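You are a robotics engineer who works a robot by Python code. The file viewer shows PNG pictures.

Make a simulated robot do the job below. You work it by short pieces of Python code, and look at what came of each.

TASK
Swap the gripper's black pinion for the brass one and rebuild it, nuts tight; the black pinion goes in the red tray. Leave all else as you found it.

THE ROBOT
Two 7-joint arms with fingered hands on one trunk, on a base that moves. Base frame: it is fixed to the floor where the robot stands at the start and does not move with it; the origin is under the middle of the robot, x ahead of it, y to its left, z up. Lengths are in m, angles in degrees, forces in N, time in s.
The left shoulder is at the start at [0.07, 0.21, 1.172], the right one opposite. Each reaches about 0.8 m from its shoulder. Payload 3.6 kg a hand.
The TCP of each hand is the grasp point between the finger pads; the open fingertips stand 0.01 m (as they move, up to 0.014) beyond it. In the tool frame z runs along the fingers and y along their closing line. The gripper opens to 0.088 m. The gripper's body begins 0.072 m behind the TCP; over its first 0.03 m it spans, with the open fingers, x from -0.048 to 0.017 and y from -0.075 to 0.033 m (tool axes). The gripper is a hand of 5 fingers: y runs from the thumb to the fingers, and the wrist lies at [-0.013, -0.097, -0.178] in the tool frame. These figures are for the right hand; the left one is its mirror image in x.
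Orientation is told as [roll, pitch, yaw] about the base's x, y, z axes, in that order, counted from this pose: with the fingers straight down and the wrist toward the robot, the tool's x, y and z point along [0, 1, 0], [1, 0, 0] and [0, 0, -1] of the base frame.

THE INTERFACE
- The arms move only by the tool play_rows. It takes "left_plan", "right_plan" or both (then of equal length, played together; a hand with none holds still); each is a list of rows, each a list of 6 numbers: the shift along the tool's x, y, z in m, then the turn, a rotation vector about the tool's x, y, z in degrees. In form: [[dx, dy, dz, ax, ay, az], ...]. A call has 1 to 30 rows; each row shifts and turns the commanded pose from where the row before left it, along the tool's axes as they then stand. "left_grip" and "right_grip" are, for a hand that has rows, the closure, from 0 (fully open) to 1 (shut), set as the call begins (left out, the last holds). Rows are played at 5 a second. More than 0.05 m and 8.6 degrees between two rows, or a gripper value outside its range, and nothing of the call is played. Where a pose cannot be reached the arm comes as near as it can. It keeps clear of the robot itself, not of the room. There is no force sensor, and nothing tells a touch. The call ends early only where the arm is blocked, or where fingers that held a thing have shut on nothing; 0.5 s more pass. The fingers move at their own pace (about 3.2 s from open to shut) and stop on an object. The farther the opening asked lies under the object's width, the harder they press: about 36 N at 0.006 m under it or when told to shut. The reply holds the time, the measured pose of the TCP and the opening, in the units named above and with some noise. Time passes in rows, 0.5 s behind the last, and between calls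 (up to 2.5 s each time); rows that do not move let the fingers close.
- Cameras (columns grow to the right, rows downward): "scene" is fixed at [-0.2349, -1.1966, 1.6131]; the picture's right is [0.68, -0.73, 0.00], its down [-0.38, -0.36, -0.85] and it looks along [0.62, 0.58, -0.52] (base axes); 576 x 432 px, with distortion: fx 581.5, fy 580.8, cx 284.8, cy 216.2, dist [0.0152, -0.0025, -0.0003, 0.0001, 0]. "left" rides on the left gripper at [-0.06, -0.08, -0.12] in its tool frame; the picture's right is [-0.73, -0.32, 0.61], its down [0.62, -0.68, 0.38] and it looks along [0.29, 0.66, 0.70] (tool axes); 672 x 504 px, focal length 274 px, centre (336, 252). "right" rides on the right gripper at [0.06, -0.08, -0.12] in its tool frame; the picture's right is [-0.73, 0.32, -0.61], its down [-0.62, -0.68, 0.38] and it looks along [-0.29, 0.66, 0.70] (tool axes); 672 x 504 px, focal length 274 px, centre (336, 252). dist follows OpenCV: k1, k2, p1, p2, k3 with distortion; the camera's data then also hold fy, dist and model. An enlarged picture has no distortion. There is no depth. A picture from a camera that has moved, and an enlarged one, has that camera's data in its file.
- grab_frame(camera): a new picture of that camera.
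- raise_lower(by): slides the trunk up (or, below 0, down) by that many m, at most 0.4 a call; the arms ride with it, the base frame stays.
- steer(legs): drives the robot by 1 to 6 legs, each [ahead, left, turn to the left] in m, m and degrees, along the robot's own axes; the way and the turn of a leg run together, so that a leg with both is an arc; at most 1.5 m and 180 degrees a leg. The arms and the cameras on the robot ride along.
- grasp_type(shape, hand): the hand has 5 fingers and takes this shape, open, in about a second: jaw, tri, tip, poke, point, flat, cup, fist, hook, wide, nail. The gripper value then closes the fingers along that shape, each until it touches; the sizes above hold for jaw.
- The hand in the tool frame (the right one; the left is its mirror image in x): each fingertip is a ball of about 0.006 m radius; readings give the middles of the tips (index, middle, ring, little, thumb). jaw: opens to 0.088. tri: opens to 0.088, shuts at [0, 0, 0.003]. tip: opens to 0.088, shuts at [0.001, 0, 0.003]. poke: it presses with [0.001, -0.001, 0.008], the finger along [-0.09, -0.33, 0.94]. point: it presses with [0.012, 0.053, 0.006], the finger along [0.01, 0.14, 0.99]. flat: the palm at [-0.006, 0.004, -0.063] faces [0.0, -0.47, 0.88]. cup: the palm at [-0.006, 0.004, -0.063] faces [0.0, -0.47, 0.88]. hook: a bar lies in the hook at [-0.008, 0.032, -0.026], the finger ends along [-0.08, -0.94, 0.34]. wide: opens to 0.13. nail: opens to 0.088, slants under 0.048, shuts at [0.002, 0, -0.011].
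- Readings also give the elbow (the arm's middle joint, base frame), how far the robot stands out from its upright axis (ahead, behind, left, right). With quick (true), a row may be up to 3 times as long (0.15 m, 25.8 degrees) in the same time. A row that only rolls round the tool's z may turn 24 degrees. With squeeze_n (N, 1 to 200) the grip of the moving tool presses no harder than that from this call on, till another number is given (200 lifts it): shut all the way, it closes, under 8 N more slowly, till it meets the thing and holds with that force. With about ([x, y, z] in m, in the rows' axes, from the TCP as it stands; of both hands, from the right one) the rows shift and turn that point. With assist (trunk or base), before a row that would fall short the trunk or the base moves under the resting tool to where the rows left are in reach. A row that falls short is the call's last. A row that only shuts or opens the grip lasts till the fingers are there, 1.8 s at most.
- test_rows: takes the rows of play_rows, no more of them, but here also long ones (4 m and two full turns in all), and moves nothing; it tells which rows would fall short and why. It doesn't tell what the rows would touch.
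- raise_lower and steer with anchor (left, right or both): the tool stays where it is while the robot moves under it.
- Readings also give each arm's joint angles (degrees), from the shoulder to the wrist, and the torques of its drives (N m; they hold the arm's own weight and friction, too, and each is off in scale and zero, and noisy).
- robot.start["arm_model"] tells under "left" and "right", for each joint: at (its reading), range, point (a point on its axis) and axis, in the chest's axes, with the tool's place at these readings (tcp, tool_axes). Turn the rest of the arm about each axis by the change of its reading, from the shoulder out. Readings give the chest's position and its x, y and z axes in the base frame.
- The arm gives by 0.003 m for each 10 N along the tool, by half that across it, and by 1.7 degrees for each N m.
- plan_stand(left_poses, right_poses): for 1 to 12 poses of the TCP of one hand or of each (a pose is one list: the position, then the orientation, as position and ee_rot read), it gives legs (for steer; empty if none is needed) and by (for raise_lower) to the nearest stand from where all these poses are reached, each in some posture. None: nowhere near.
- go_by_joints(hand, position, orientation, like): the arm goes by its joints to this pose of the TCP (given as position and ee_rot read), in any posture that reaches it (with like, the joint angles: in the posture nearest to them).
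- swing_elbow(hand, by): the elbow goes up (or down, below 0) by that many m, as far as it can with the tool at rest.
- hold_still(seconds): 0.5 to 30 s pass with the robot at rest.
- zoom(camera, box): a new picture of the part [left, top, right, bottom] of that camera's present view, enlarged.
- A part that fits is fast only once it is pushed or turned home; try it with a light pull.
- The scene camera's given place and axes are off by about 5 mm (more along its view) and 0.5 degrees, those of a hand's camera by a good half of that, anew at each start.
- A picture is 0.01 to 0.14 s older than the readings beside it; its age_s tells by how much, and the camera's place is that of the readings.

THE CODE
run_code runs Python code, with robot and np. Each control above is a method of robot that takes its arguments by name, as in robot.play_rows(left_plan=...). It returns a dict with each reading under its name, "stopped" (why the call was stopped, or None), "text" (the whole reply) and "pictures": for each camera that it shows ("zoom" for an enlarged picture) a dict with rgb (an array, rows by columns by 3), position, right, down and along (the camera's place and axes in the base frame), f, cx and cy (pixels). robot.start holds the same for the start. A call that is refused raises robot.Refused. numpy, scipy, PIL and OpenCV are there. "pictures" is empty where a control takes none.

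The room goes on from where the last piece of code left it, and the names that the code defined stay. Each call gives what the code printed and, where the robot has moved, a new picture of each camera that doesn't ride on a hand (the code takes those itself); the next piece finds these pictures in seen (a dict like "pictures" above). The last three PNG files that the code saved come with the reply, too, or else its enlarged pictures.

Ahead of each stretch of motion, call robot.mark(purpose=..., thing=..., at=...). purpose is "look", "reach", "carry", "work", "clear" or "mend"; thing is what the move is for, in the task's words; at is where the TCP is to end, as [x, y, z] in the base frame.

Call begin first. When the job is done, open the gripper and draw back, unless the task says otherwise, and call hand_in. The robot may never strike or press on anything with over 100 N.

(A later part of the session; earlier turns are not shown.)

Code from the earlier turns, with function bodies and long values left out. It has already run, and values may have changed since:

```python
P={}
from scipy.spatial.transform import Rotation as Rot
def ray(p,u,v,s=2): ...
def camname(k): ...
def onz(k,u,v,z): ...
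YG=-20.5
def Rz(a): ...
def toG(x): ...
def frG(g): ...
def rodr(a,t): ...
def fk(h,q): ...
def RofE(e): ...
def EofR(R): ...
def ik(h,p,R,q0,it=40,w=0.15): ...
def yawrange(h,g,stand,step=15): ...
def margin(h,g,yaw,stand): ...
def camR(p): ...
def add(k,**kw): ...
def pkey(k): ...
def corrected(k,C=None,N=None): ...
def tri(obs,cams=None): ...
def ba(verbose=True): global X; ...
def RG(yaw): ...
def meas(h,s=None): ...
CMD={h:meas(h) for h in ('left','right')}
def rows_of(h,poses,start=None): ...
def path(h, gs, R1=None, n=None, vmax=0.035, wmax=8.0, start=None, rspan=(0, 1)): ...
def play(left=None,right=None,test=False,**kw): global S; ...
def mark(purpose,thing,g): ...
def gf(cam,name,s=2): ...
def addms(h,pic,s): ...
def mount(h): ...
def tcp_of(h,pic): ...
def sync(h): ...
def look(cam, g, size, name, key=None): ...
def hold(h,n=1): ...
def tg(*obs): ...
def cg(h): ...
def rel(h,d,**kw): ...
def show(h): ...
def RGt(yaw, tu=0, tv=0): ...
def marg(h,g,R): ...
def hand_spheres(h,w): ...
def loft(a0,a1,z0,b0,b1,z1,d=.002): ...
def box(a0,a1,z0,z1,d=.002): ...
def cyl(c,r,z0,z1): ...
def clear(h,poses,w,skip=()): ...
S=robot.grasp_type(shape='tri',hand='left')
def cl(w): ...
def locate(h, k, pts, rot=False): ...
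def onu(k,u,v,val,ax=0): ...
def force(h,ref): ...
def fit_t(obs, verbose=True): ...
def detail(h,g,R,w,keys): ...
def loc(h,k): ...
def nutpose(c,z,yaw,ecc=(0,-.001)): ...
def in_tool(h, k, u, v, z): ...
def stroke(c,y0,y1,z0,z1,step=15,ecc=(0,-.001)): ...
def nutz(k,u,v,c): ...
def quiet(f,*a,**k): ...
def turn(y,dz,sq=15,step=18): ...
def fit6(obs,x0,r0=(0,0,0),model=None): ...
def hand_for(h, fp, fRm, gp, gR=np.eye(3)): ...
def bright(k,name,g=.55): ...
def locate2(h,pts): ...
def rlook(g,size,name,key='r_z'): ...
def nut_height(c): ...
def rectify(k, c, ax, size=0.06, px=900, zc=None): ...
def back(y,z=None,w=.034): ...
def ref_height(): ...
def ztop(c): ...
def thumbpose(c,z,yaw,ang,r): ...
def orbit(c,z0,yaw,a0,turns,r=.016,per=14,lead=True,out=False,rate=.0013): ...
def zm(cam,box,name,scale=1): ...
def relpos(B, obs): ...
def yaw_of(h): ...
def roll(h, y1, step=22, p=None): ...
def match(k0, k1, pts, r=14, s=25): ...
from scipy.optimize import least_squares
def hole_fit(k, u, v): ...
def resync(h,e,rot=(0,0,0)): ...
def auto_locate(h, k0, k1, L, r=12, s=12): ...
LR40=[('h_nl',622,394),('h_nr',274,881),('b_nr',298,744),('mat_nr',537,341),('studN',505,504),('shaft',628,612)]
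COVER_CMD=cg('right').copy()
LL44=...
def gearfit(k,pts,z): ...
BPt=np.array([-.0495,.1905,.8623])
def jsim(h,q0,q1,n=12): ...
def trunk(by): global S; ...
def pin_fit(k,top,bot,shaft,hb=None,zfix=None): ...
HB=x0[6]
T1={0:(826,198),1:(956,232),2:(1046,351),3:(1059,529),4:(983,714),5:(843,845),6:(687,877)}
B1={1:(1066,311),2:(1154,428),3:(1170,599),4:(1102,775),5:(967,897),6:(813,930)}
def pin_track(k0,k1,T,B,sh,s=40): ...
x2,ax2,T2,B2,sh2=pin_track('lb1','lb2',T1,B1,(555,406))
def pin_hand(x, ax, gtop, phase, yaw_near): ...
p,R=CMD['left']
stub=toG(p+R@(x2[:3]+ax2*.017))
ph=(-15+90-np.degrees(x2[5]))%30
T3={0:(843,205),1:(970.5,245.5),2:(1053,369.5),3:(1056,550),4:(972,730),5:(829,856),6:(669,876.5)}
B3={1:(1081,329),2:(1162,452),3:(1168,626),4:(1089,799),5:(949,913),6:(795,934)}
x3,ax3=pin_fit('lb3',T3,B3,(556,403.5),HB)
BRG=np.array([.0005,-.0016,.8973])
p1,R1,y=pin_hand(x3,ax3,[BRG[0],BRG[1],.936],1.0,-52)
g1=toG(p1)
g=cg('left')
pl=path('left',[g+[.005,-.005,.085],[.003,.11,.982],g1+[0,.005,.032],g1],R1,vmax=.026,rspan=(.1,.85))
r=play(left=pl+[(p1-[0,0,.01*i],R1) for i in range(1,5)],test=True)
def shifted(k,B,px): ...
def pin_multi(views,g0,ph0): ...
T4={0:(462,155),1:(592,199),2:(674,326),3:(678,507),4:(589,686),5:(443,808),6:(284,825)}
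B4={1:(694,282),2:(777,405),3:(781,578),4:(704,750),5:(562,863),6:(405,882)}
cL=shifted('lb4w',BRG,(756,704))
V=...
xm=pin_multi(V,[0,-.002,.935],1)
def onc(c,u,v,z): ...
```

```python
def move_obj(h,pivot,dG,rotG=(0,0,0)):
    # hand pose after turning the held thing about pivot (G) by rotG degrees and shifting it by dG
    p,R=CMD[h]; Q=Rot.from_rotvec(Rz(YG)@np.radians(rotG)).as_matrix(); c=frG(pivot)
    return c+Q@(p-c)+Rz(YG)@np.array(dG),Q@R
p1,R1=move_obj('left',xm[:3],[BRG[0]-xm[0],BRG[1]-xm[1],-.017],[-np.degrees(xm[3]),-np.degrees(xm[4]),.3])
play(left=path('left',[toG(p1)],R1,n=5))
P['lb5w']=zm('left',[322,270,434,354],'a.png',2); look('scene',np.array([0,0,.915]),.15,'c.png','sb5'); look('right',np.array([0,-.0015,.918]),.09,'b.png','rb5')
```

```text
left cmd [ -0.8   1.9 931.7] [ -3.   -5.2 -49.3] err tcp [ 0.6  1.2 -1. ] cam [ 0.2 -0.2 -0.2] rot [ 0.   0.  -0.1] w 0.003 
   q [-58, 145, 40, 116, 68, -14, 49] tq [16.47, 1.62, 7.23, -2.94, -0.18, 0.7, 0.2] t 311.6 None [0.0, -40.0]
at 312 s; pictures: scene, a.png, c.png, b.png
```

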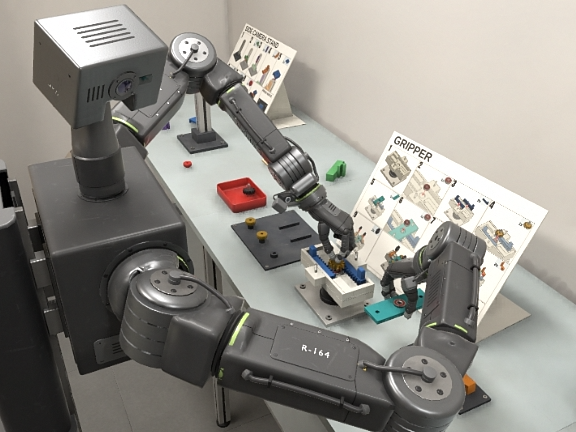

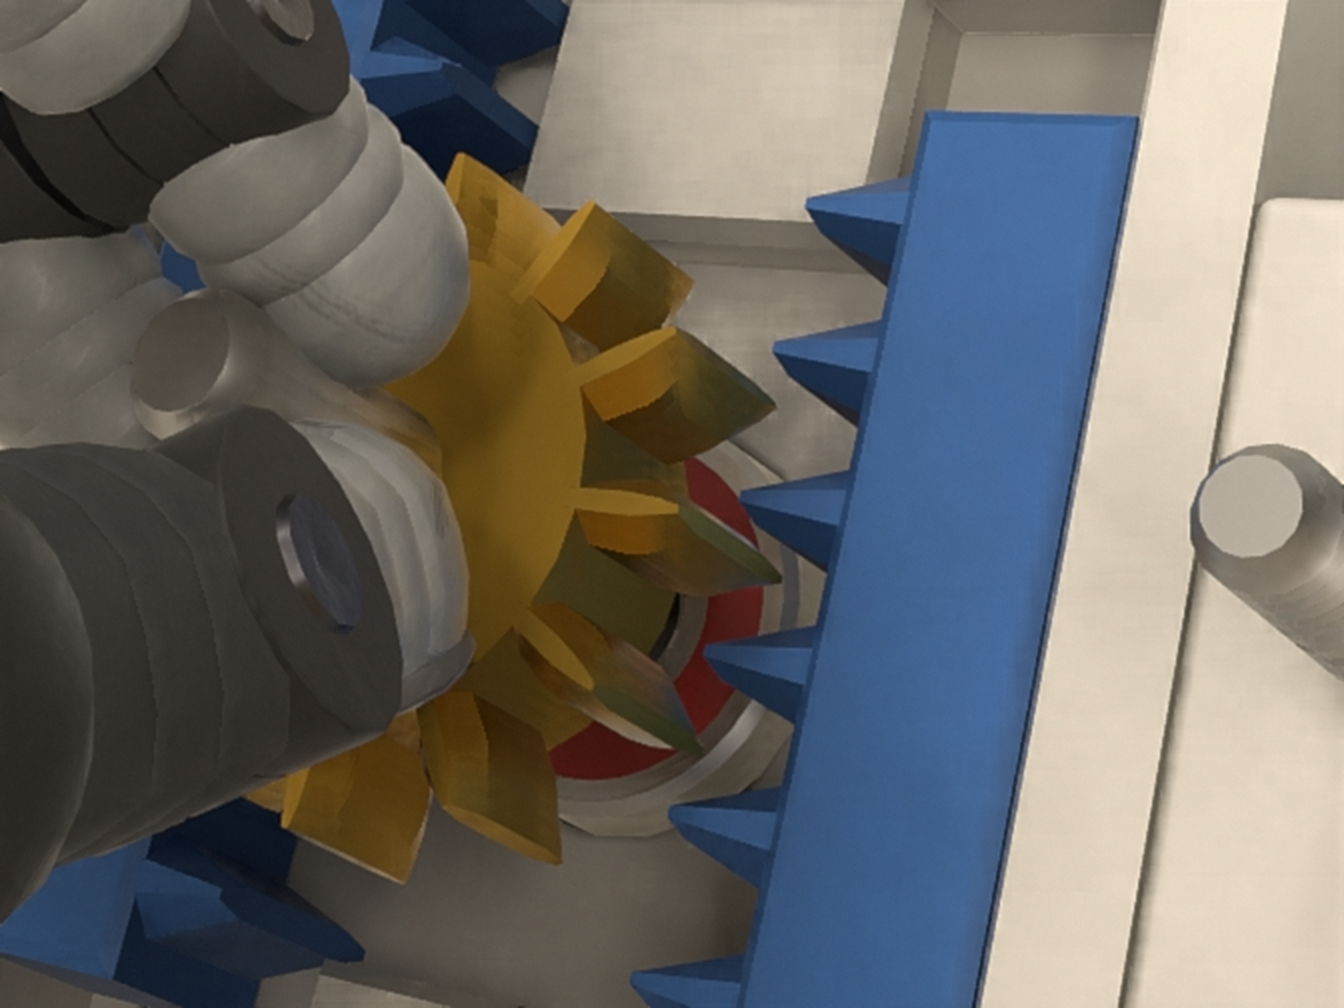

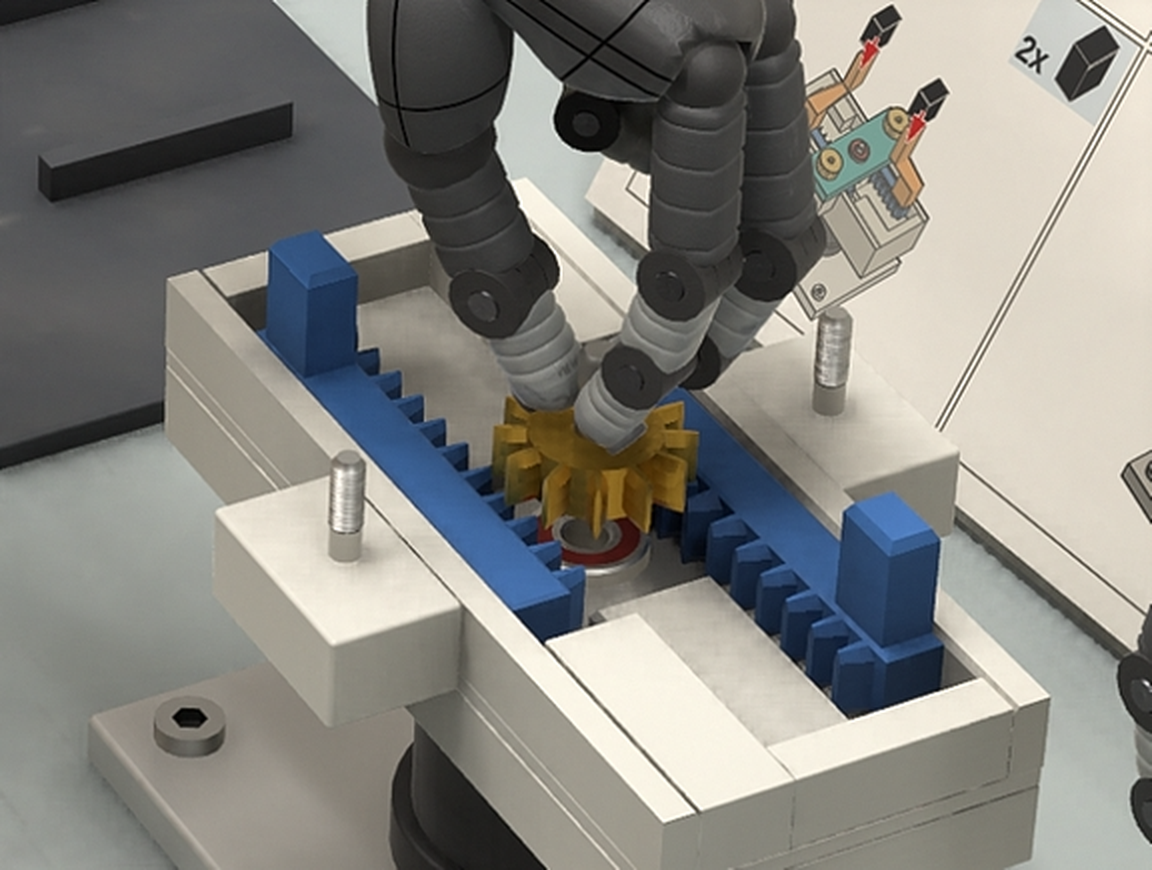

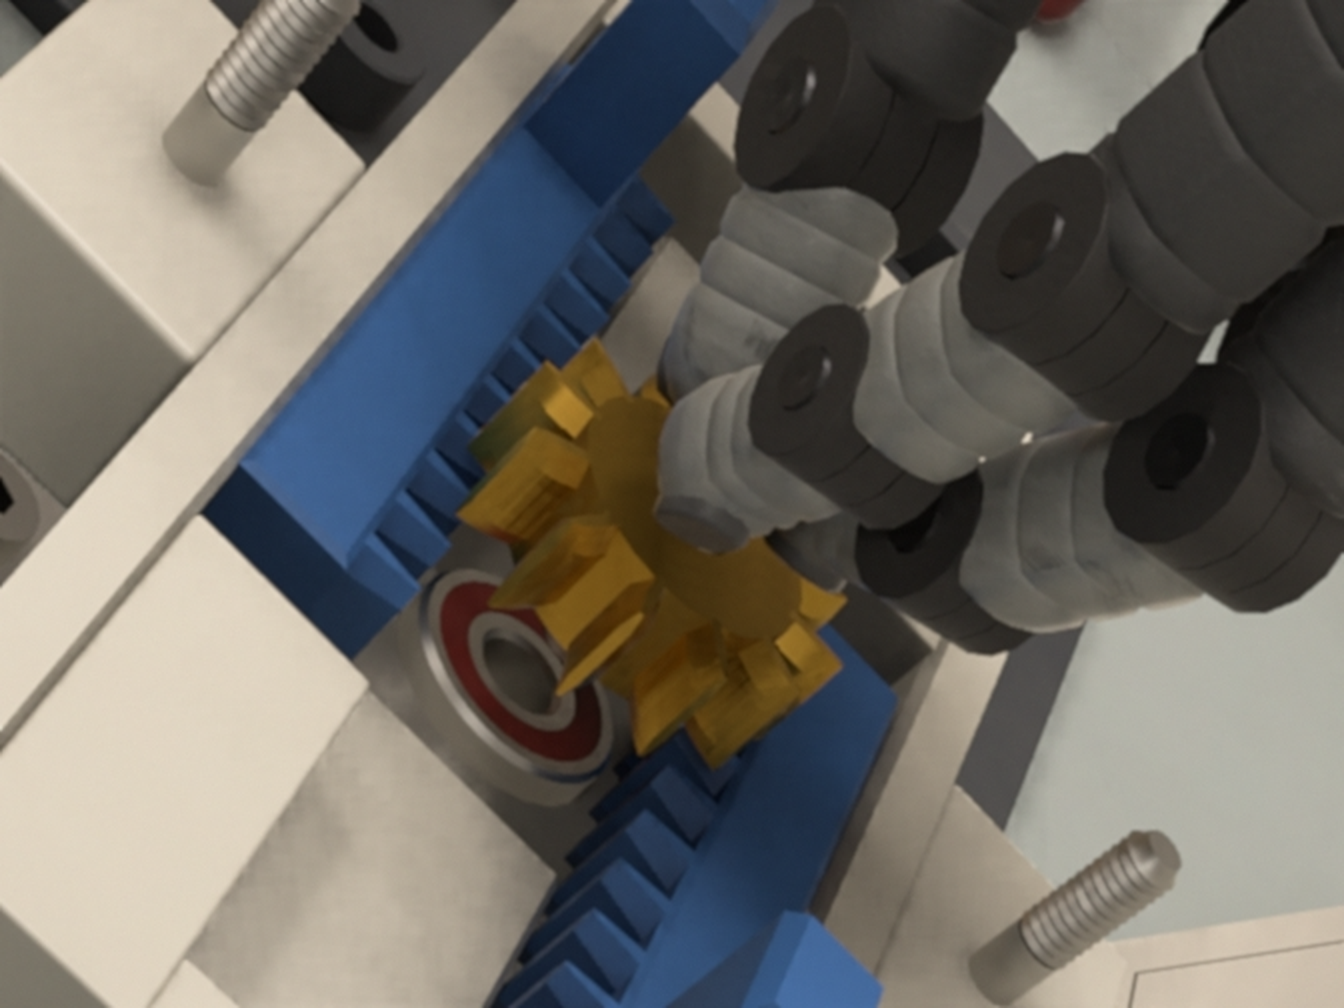

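```python
ref=onc(cL,879,601,.908)
V=[(shifted('lb5w',ref,(740,498)),list(T4.values())+list(B4.values())+[(181,353)]),(shifted('rb5',BRG,(522,671)),[(468,448),(456,516),(489,604),(558,694),(640,757),(716,768),(596,335),(548,359),(846,600),(843,665)]),(shifted('sb5',BRG,(586,532)),[(598,537),(549,529),(645,531),(508,396),(683,402)])]
xm=pin_multi(V,[0.0005,-.0016,.918],.5)
d=BRG[:2]-xm[:2]
if np.abs(d).max()<.0012:
    g=cg('left')+[d[0],d[1],0]; dz=xm[2]-.9074
    play(left=[(frG(g-np.array([0,0,dz*s])),CMD['left'][1]) for s in (.05,.25,.45,.65,.85,1)])
    P['lb6w']=zm('left',[322,270,434,354],'a.png',2); look('scene',np.array([0,0,.915]),.15,'c.png','sb6'); look('right',np.array([0,-.0015,.918]),.09,'b.png','rb6')
```

```text
gear top [  1.43  -1.43 918.92] top leans u,v [ 0.2 -0.3] phase 0.9 stub [  1.38  -1.34 901.92] [0.  0.1 0.1 0.  0.2 0.2 0.2 0.2 0.1 0.1 0.  0.  0.1 0.2 0.3 0.3 0.1 0.1 0.2 0.4 0.2 0.1 0.1 0.2 0.3 0.8 0.5 0.4 0.3]
left cmd [ -1.8   1.7 920.2] [ -3.   -5.2 -49.3] err tcp [ 0.7 -0.8 -0.8] cam [ 1.6 -0.4 -0.1] rot [ 0.  -0.  -0.2] w 0.0008 
   q [-61, 144, 42, 116, 64, -16, 50] tq [16.71, 1.78, 6.75, -2.3, -0.14, 0.43, 0.2] t 313.4 None [0.0, -40.0]
at 313 s; pictures: scene, a.png, c.png, b.png
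```

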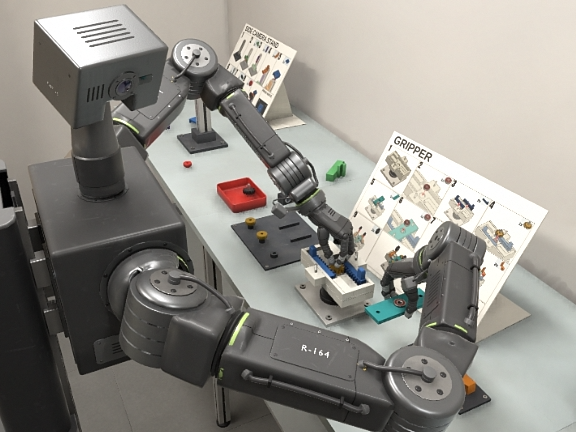

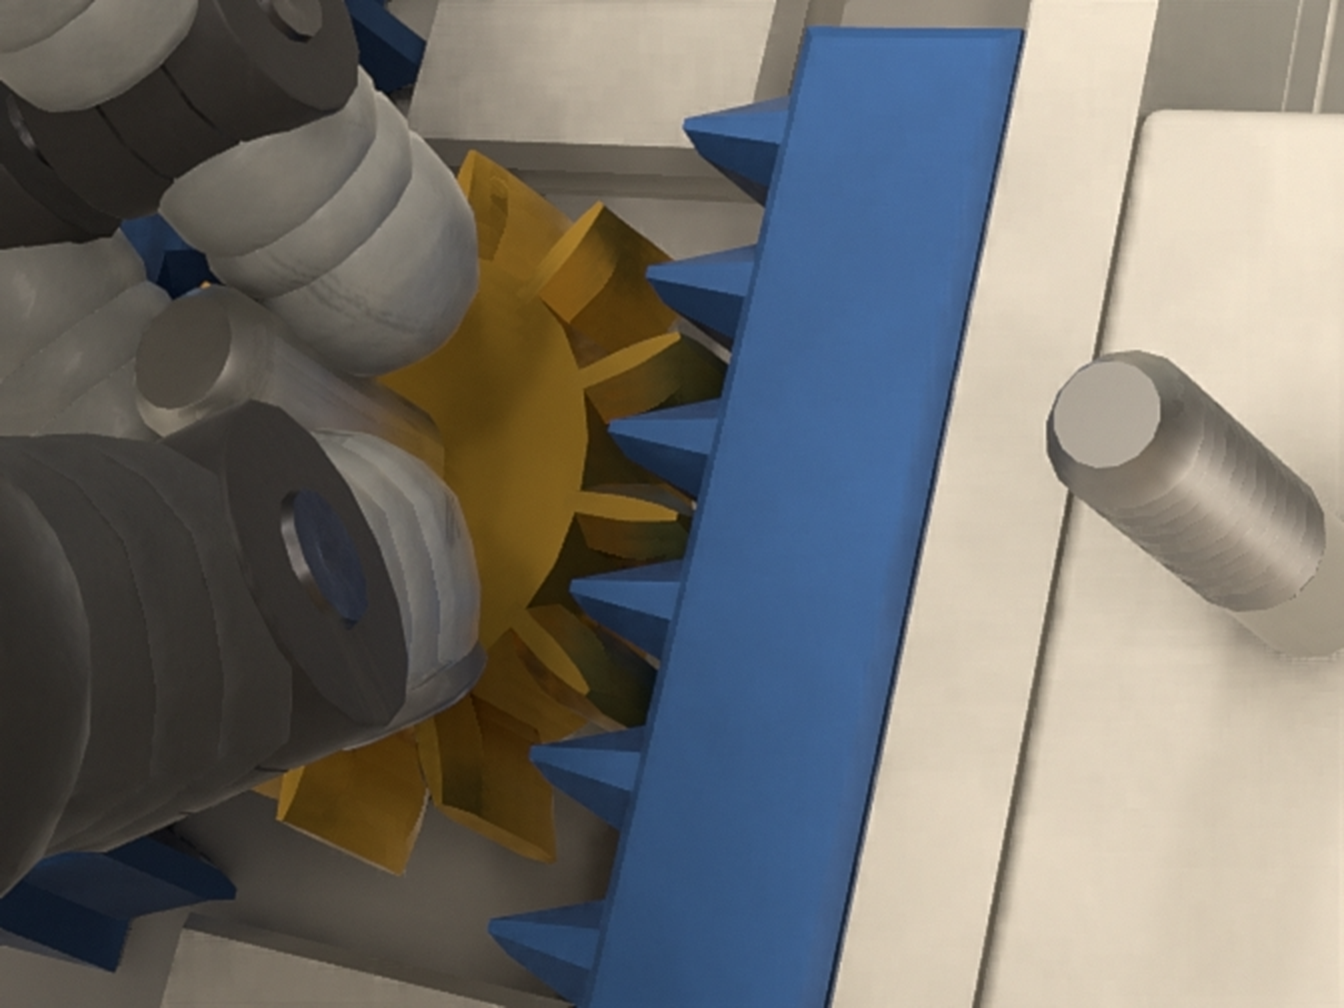

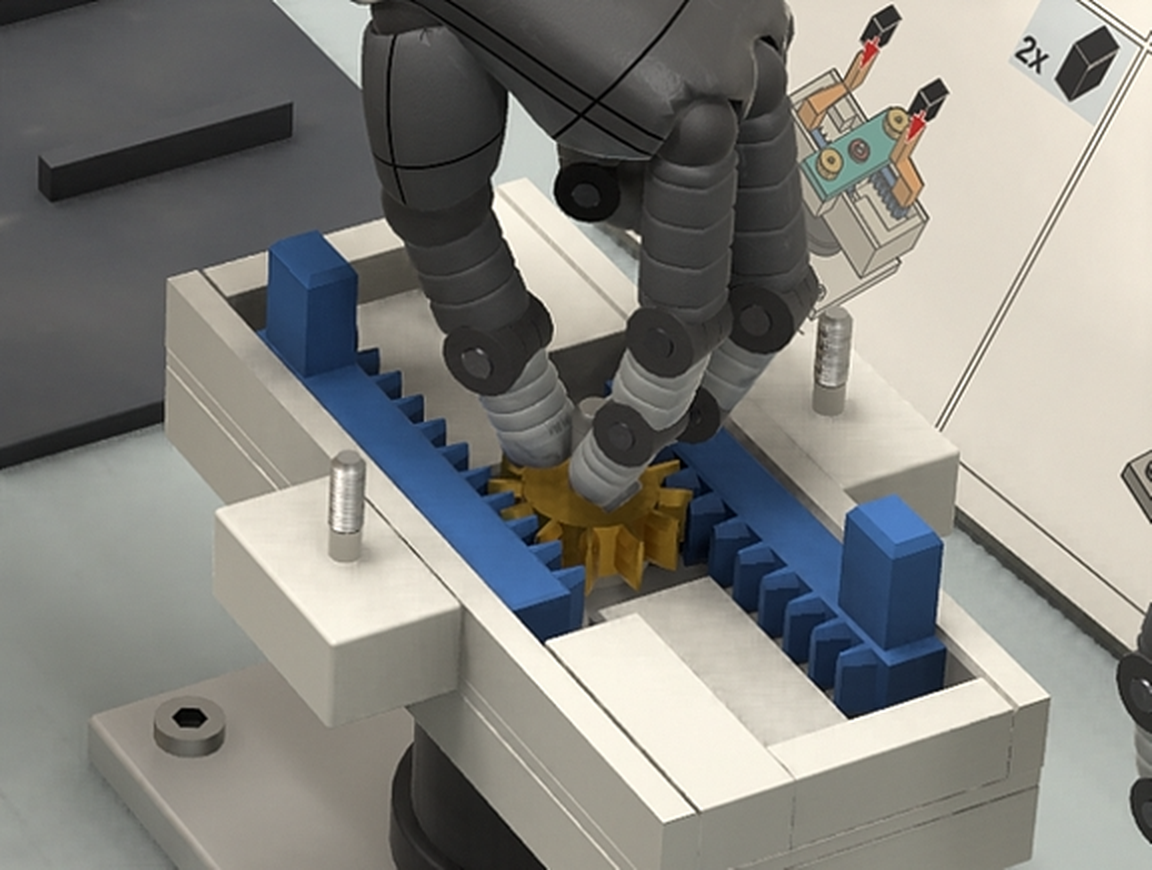

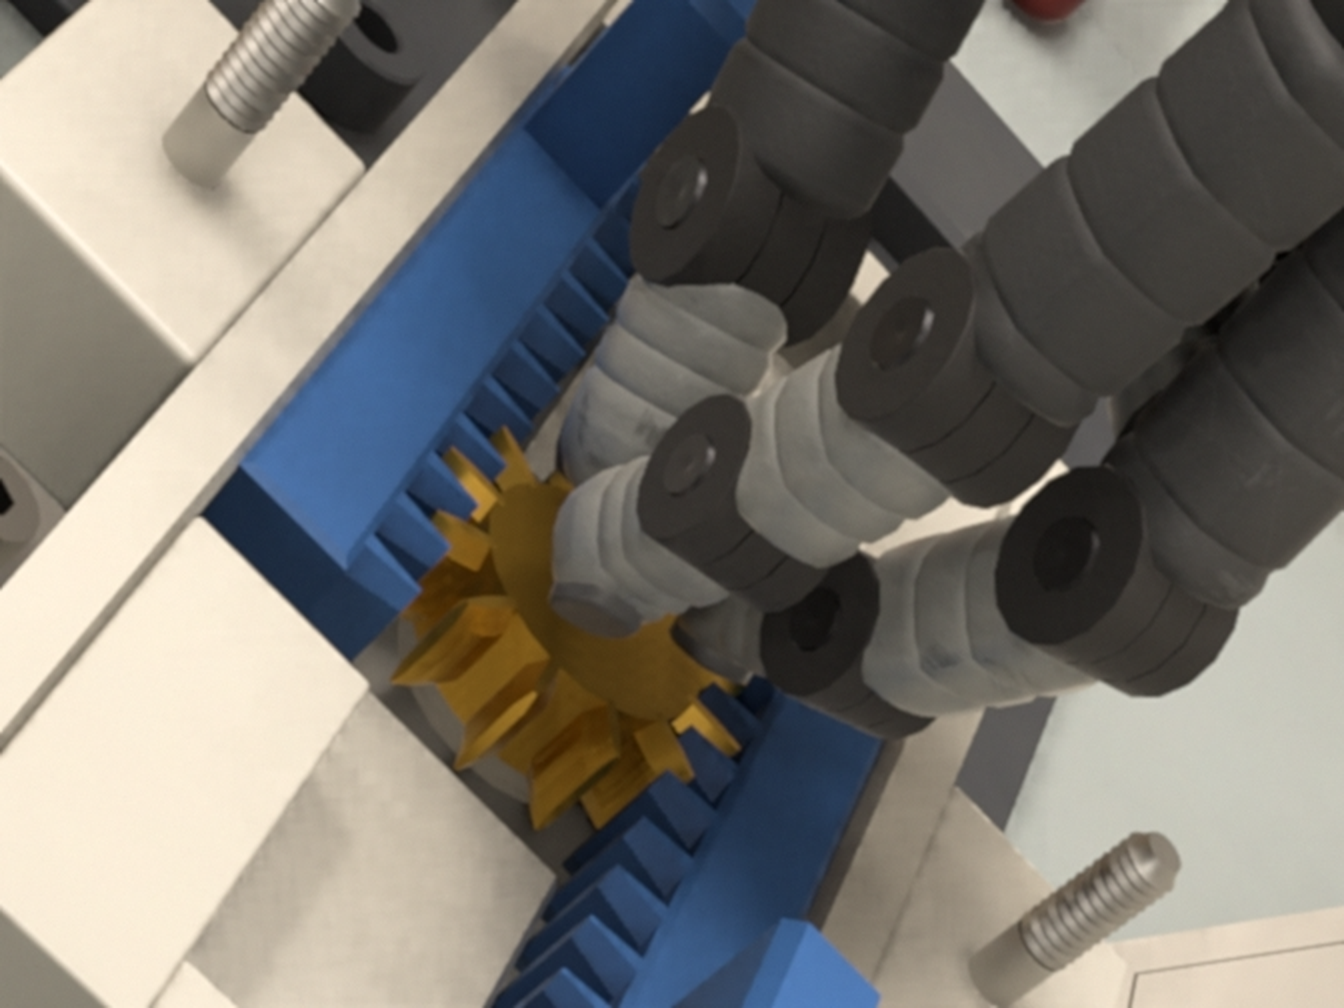

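```python
mark('clear','brass pinion',cg('left')+[0,0,.023])
play(left=hold('left',1),left_grip=cl(.022))
P['lb7']=zm('left',[290,265,402,349],'a.png',2)
trunk(.023)
look('scene',np.array([0,0,.915]),.15,'c.png','sb7'); look('left',np.array([-.003,-.0015,.908]),.07,'b.png','l55')
c=np.array(S['chest position']); A=np.array(S['chest axes']).T
gN1=toG(nutpose([-.0493,.329],.8485,-10,(.0007,-.001))[0])
qa,e,_=ik('left',A.T@(frG(gN1+[0,0,.06])-c),A.T@RG(-10),[85,88,-110,116,60,-34,28],80,0); print(np.round(qa),e)
o=jsim('left',S['left_joint angles'],qa,16); clear('left',o,.022,skip=('nutN','nutF','fL','fR'))
```

```text
left cmd [ -1.8   1.7 920.2] [ -3.   -5.2 -49.3] err tcp [ 0.7 -0.8 -0.9] cam [ 1.6 -0.3 -0.3] rot [ 0.   0.  -0.2] w 0.0205 
   q [-61, 144, 42, 116, 64, -16, 50] tq [16.57, 0.96, 7.48, -2.0, -0.25, 0.46, 0.26] t 315.1 None [0.0, -40.0]
left cmd [ -1.8   1.7 943.2] [ -3.   -5.2 -49.3] err tcp [ 0.4 -1.1 -1.9] cam [ 1.4 -1.1 -0.6] rot [ 0.   0.  -0.2] w 0.0205 
   q [-61, 144, 42, 116, 64, -16, 50] tq [16.73, 1.98, 6.37, -1.83, -0.17, 0.48, 0.28] t 316.1 None None
right cmd [  25. -180.  957.] [ 0.  0. 90.] err tcp [ 0.  -0.1 -0.7] cam [-0.1  0.5 -1.4] rot [-0.2  0.1  0.2] w 0.0369 
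   q [73, 43, -72, 93, 104, -70, -47] tq [14.58, 0.96, 5.97, 0.8, 0.43, 0.26, 0.01] t 316.1 None None
1.149 [0.0676, -0.5086, 1.169] None
[  90.   94. -106.  119.   68.  -41.   24.] 2.0481616310341212e-16
[ -1.   3. 941.] [ 0.02 -0.1  -0.99]
[ 27.  79. 959.] [ 0.1   0.02 -0.99]
[ 42. 154. 984.] [ 0.16  0.13 -0.98]
[  45.  225. 1008.] [ 0.18  0.21 -0.96]
[  35.  289. 1027.] [ 0.19  0.27 -0.94]
[  18.  344. 1039.] [ 0.18  0.3  -0.94]
[  -4.  387. 1042.] [ 0.16  0.31 -0.94]
[ -27.  417. 1035.] [ 0.14  0.29 -0.95]
[ -46.  435. 1020.] [ 0.12  0.25 -0.96]
[ -60.  441. 1000.] [ 0.11  0.2  -0.97]
[-68. 436. 978.] [ 0.09  0.15 -0.98]
[-71. 422. 957.] [ 0.08  0.09 -0.99]
[-68. 402. 939.] [ 0.06  0.05 -1.  ]
[-62. 377. 924.] [ 0.04  0.01 -1.  ]
[-55. 352. 914.] [ 0.02 -0.   -1.  ]
[-48. 328. 908.] [ 0.  0. -1.]
13:cover/thumb0 40:house/thumb0 84:house/index0 130:board/middle0 170:board/middle1 201:table/thumb0 203:table/thumb0 196:table/thumb0 181:table/thumb0 162:table/thumb0 140:table/thumb0 119:table/thumb0 101:table/thumb0 87:table/thumb0 77:table/thumb0 72:table/thumb0
at 316 s; pictures: scene, a.png, c.png, b.png
```

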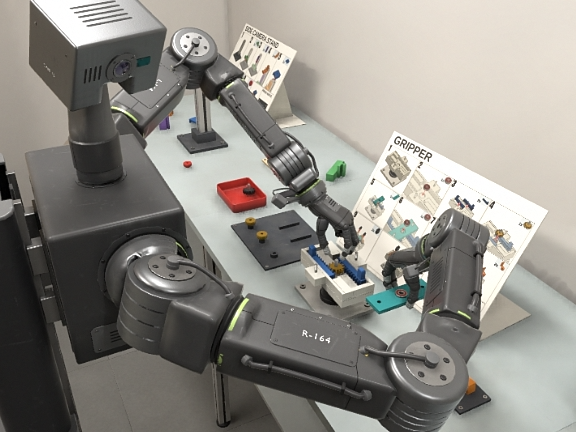

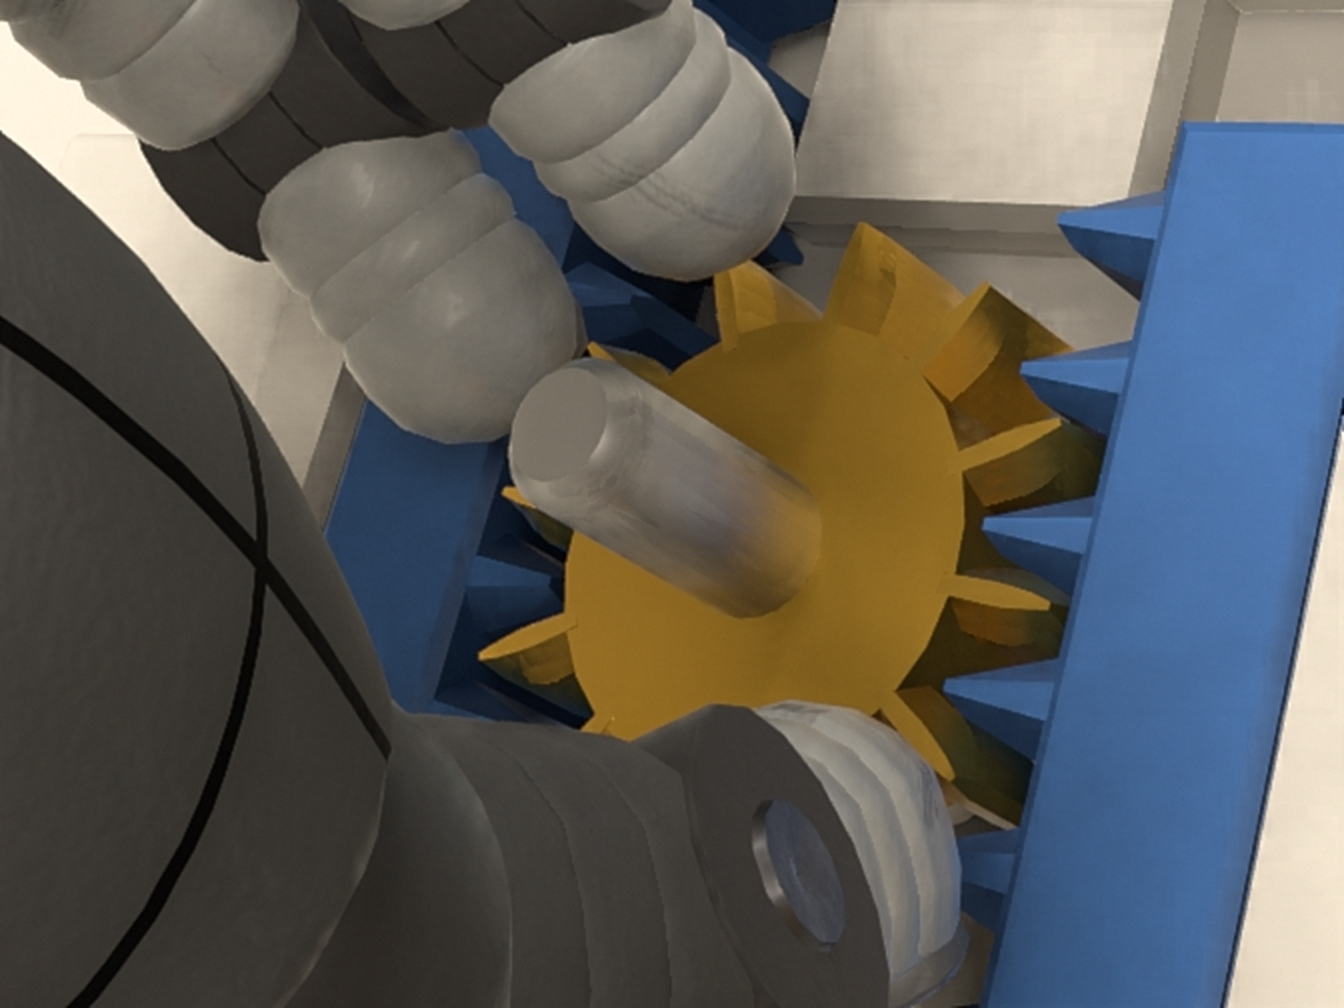

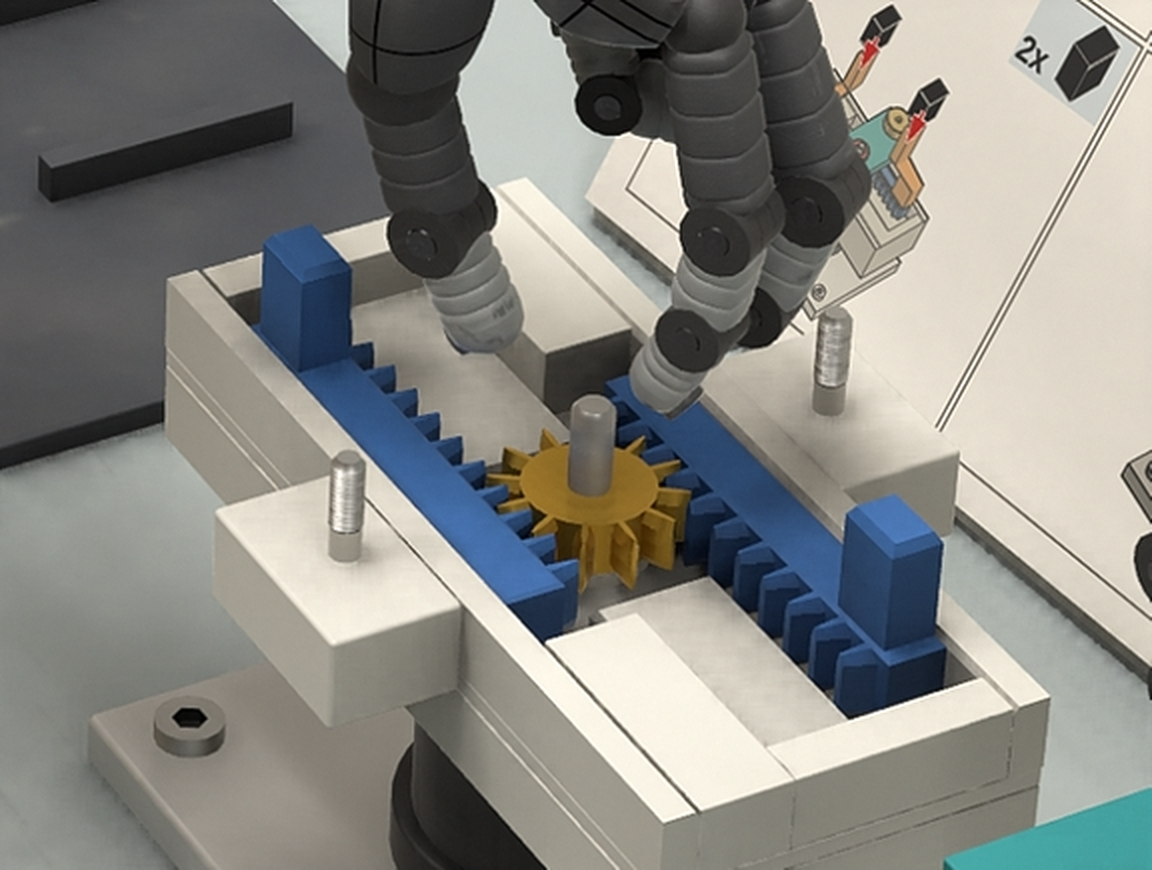

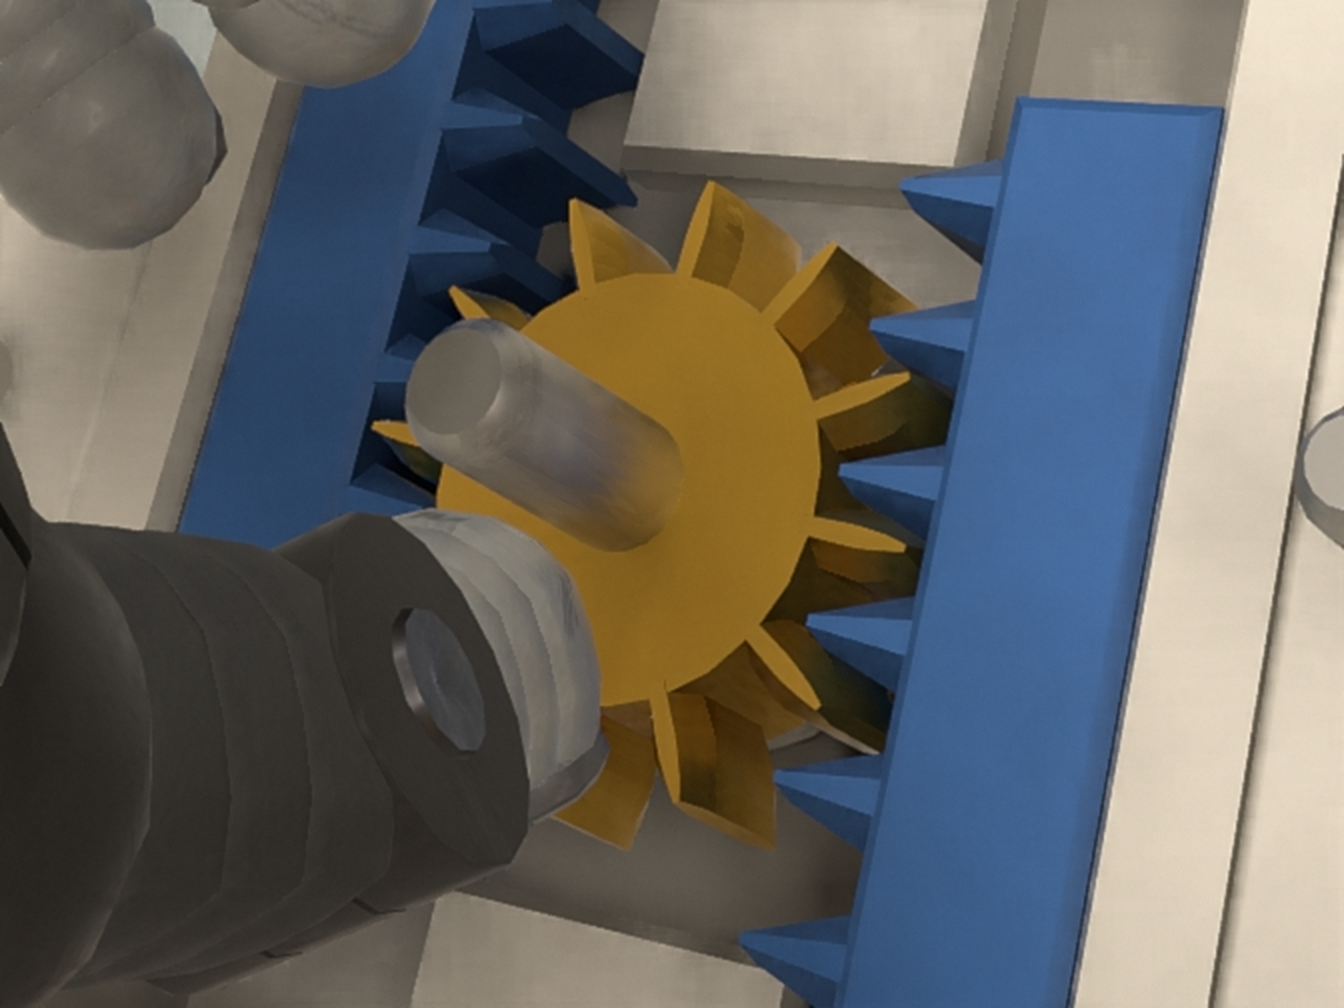

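```python
look('right',np.array([0,-.0015,.912]),.09,'b.png','rb7')
m=match('r46','rb7',[(618,817),(775,430),(1190,790)],r=40,s=90); print(m)
B=tg(('l45',610,140),('sc2',708,577))
for obs in ([('l45',(472,435),(610,140)),('sc2',(591,404),(708,577)),('r46',(775,430),(618,817))],[('l55',(455,383),(622,145)),('sb7',match('sc2','sb7',[(591,404)],r=24,s=8)[0][:2],(708,577)),('rb7',m[1][:2],m[0][:2])]):
    print(np.round((B+relpos(B,obs))*1000,2))
for q0 in ([100,80,-120,122,45,-39,51],[70,84,-98,122,41,-40,52],[40,84,-70,122,41,-40,52]):
  for g in ([-.0487,.258,.895],[-.0487,.329,.895]):
    qa,e,_=ik('left',A.T@(frG(g)-c),A.T@RG(-10),q0,80,0); print(g,np.round(qa),round(e,5))
```

```text
[(614.0, 804.0, 0.98), (772.0, 415.5, 0.89), (1185.5, 775.0, 0.95)]
[ 11.1 -23.4 899.5] [0.12 0.12]
rel [-11.68  21.88  25.23] res [0.08 0.3  0.37]
[ -0.59  -1.55 924.77]
rel [-11.47  22.17  25.18] res [0.15 0.42 0.52]
[ -0.38  -1.26 924.73]
[-0.0487, 0.258, 0.895] [ 101.   86. -121.  126.   51.  -44.   46.] 0.0
[-0.0487, 0.329, 0.895] [ 104.   94. -122.  118.   66.  -40.   24.] 0.0
[-0.0487, 0.258, 0.895] [ 75.  87. -95. 126.  51. -45.  45.] 0.0
[-0.0487, 0.329, 0.895] [ 76.  93. -95. 118.  66. -38.  25.] 0.0
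[-0.0487, 0.258, 0.895] [ 47.  87. -65. 126.  52. -47.  43.] 0.0
[-0.0487, 0.329, 0.895] [ 46.  94. -66. 118.  66. -36.  27.] 0.0
at 316 s; pictures: b.png
```

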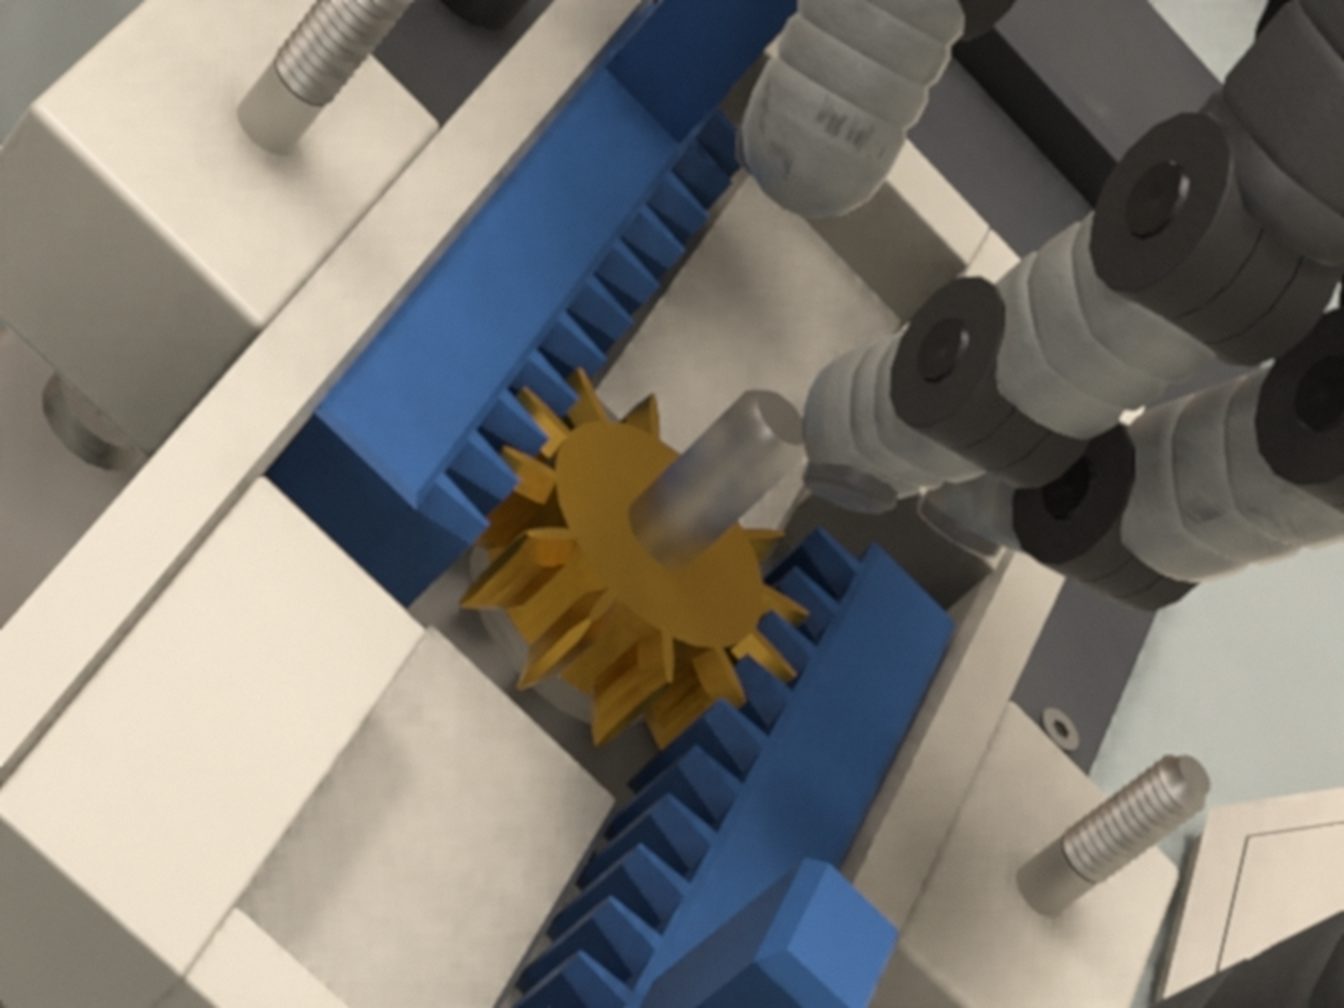

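```python
mark('carry','cover',COVER_CMD)
g=cg('left'); LW=np.array([-.02,.155,.965])
pl=path('left',[g+[0,.01,.025],LW],RG(-50),n=9)
pr=hold('right',1)+path('right',[[.002,-.012,.962],COVER_CMD+[0,0,.025]],n=9)
play(left=pl,right=pr,left_grip=cl(.040))
P['r50']=gf('right','/tmp/x.png'); eR=auto_locate('right','r40','r50',LR40[:4])
P['l56']=gf('left','/tmp/x.png'); eL=auto_locate('left','l40','l56',[('h_nr',885,143),('h_fl',690,485),('b_nl',933,484),('mat_nr',1022,746)])
P['rc4']=zm('right',[190,195,430,375],'a.png',2); look('scene',np.array([0,0,.915]),.15,'c.png','sc6'); look('left',np.array([-.005,0,.925]),.15,'b.png','l57')
```

```text
left cmd [-20. 155. 965.] [  0.   0. -50.] err tcp [ 1.9 -0.3 -0.7] cam [ 2.3 -0.3 -0.4] rot [-0.  -0.  -0.1] w 0.0394 
   q [-46, 120, 30, 118, 106, -27, -10] tq [13.02, 5.32, 7.43, -1.83, -0.15, 0.64, 0.29] t 319.4 None [90.0, 0.0]
right cmd [  0.5  -0.6 941.2] [ 0.  0. 90.] err tcp [-1.6  1.2 -1.3] cam [-1.8  0.3 -1.3] rot [-0.3  0.1  0.3] w 0.0369 
   q [75, 20, -79, 89, 91, -62, -26] tq [14.57, 0.17, 5.88, 0.83, 0.36, 0.39, -0.03] t 319.4 None [150.0, -50.0]
[('h_nl', 620.0, 406.0), ('h_nr', 279.5, 893.0), ('b_nr', 301.0, 753.5), ('mat_nr', 536.5, 349.5)]
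seen err [-1.  -0.2 -1.3] res [0.27 0.5  0.39 0.14]
[('h_nr', 891.5, 141.0), ('h_fl', 698.5, 478.5), ('b_nl', 939.0, 478.0), ('mat_nr', 1027.5, 735.0)]
seen err [2.3 0.3 1.3] res [0.98 1.27 0.27 0.62]
at 319 s; pictures: scene, a.png, c.png, b.png
```

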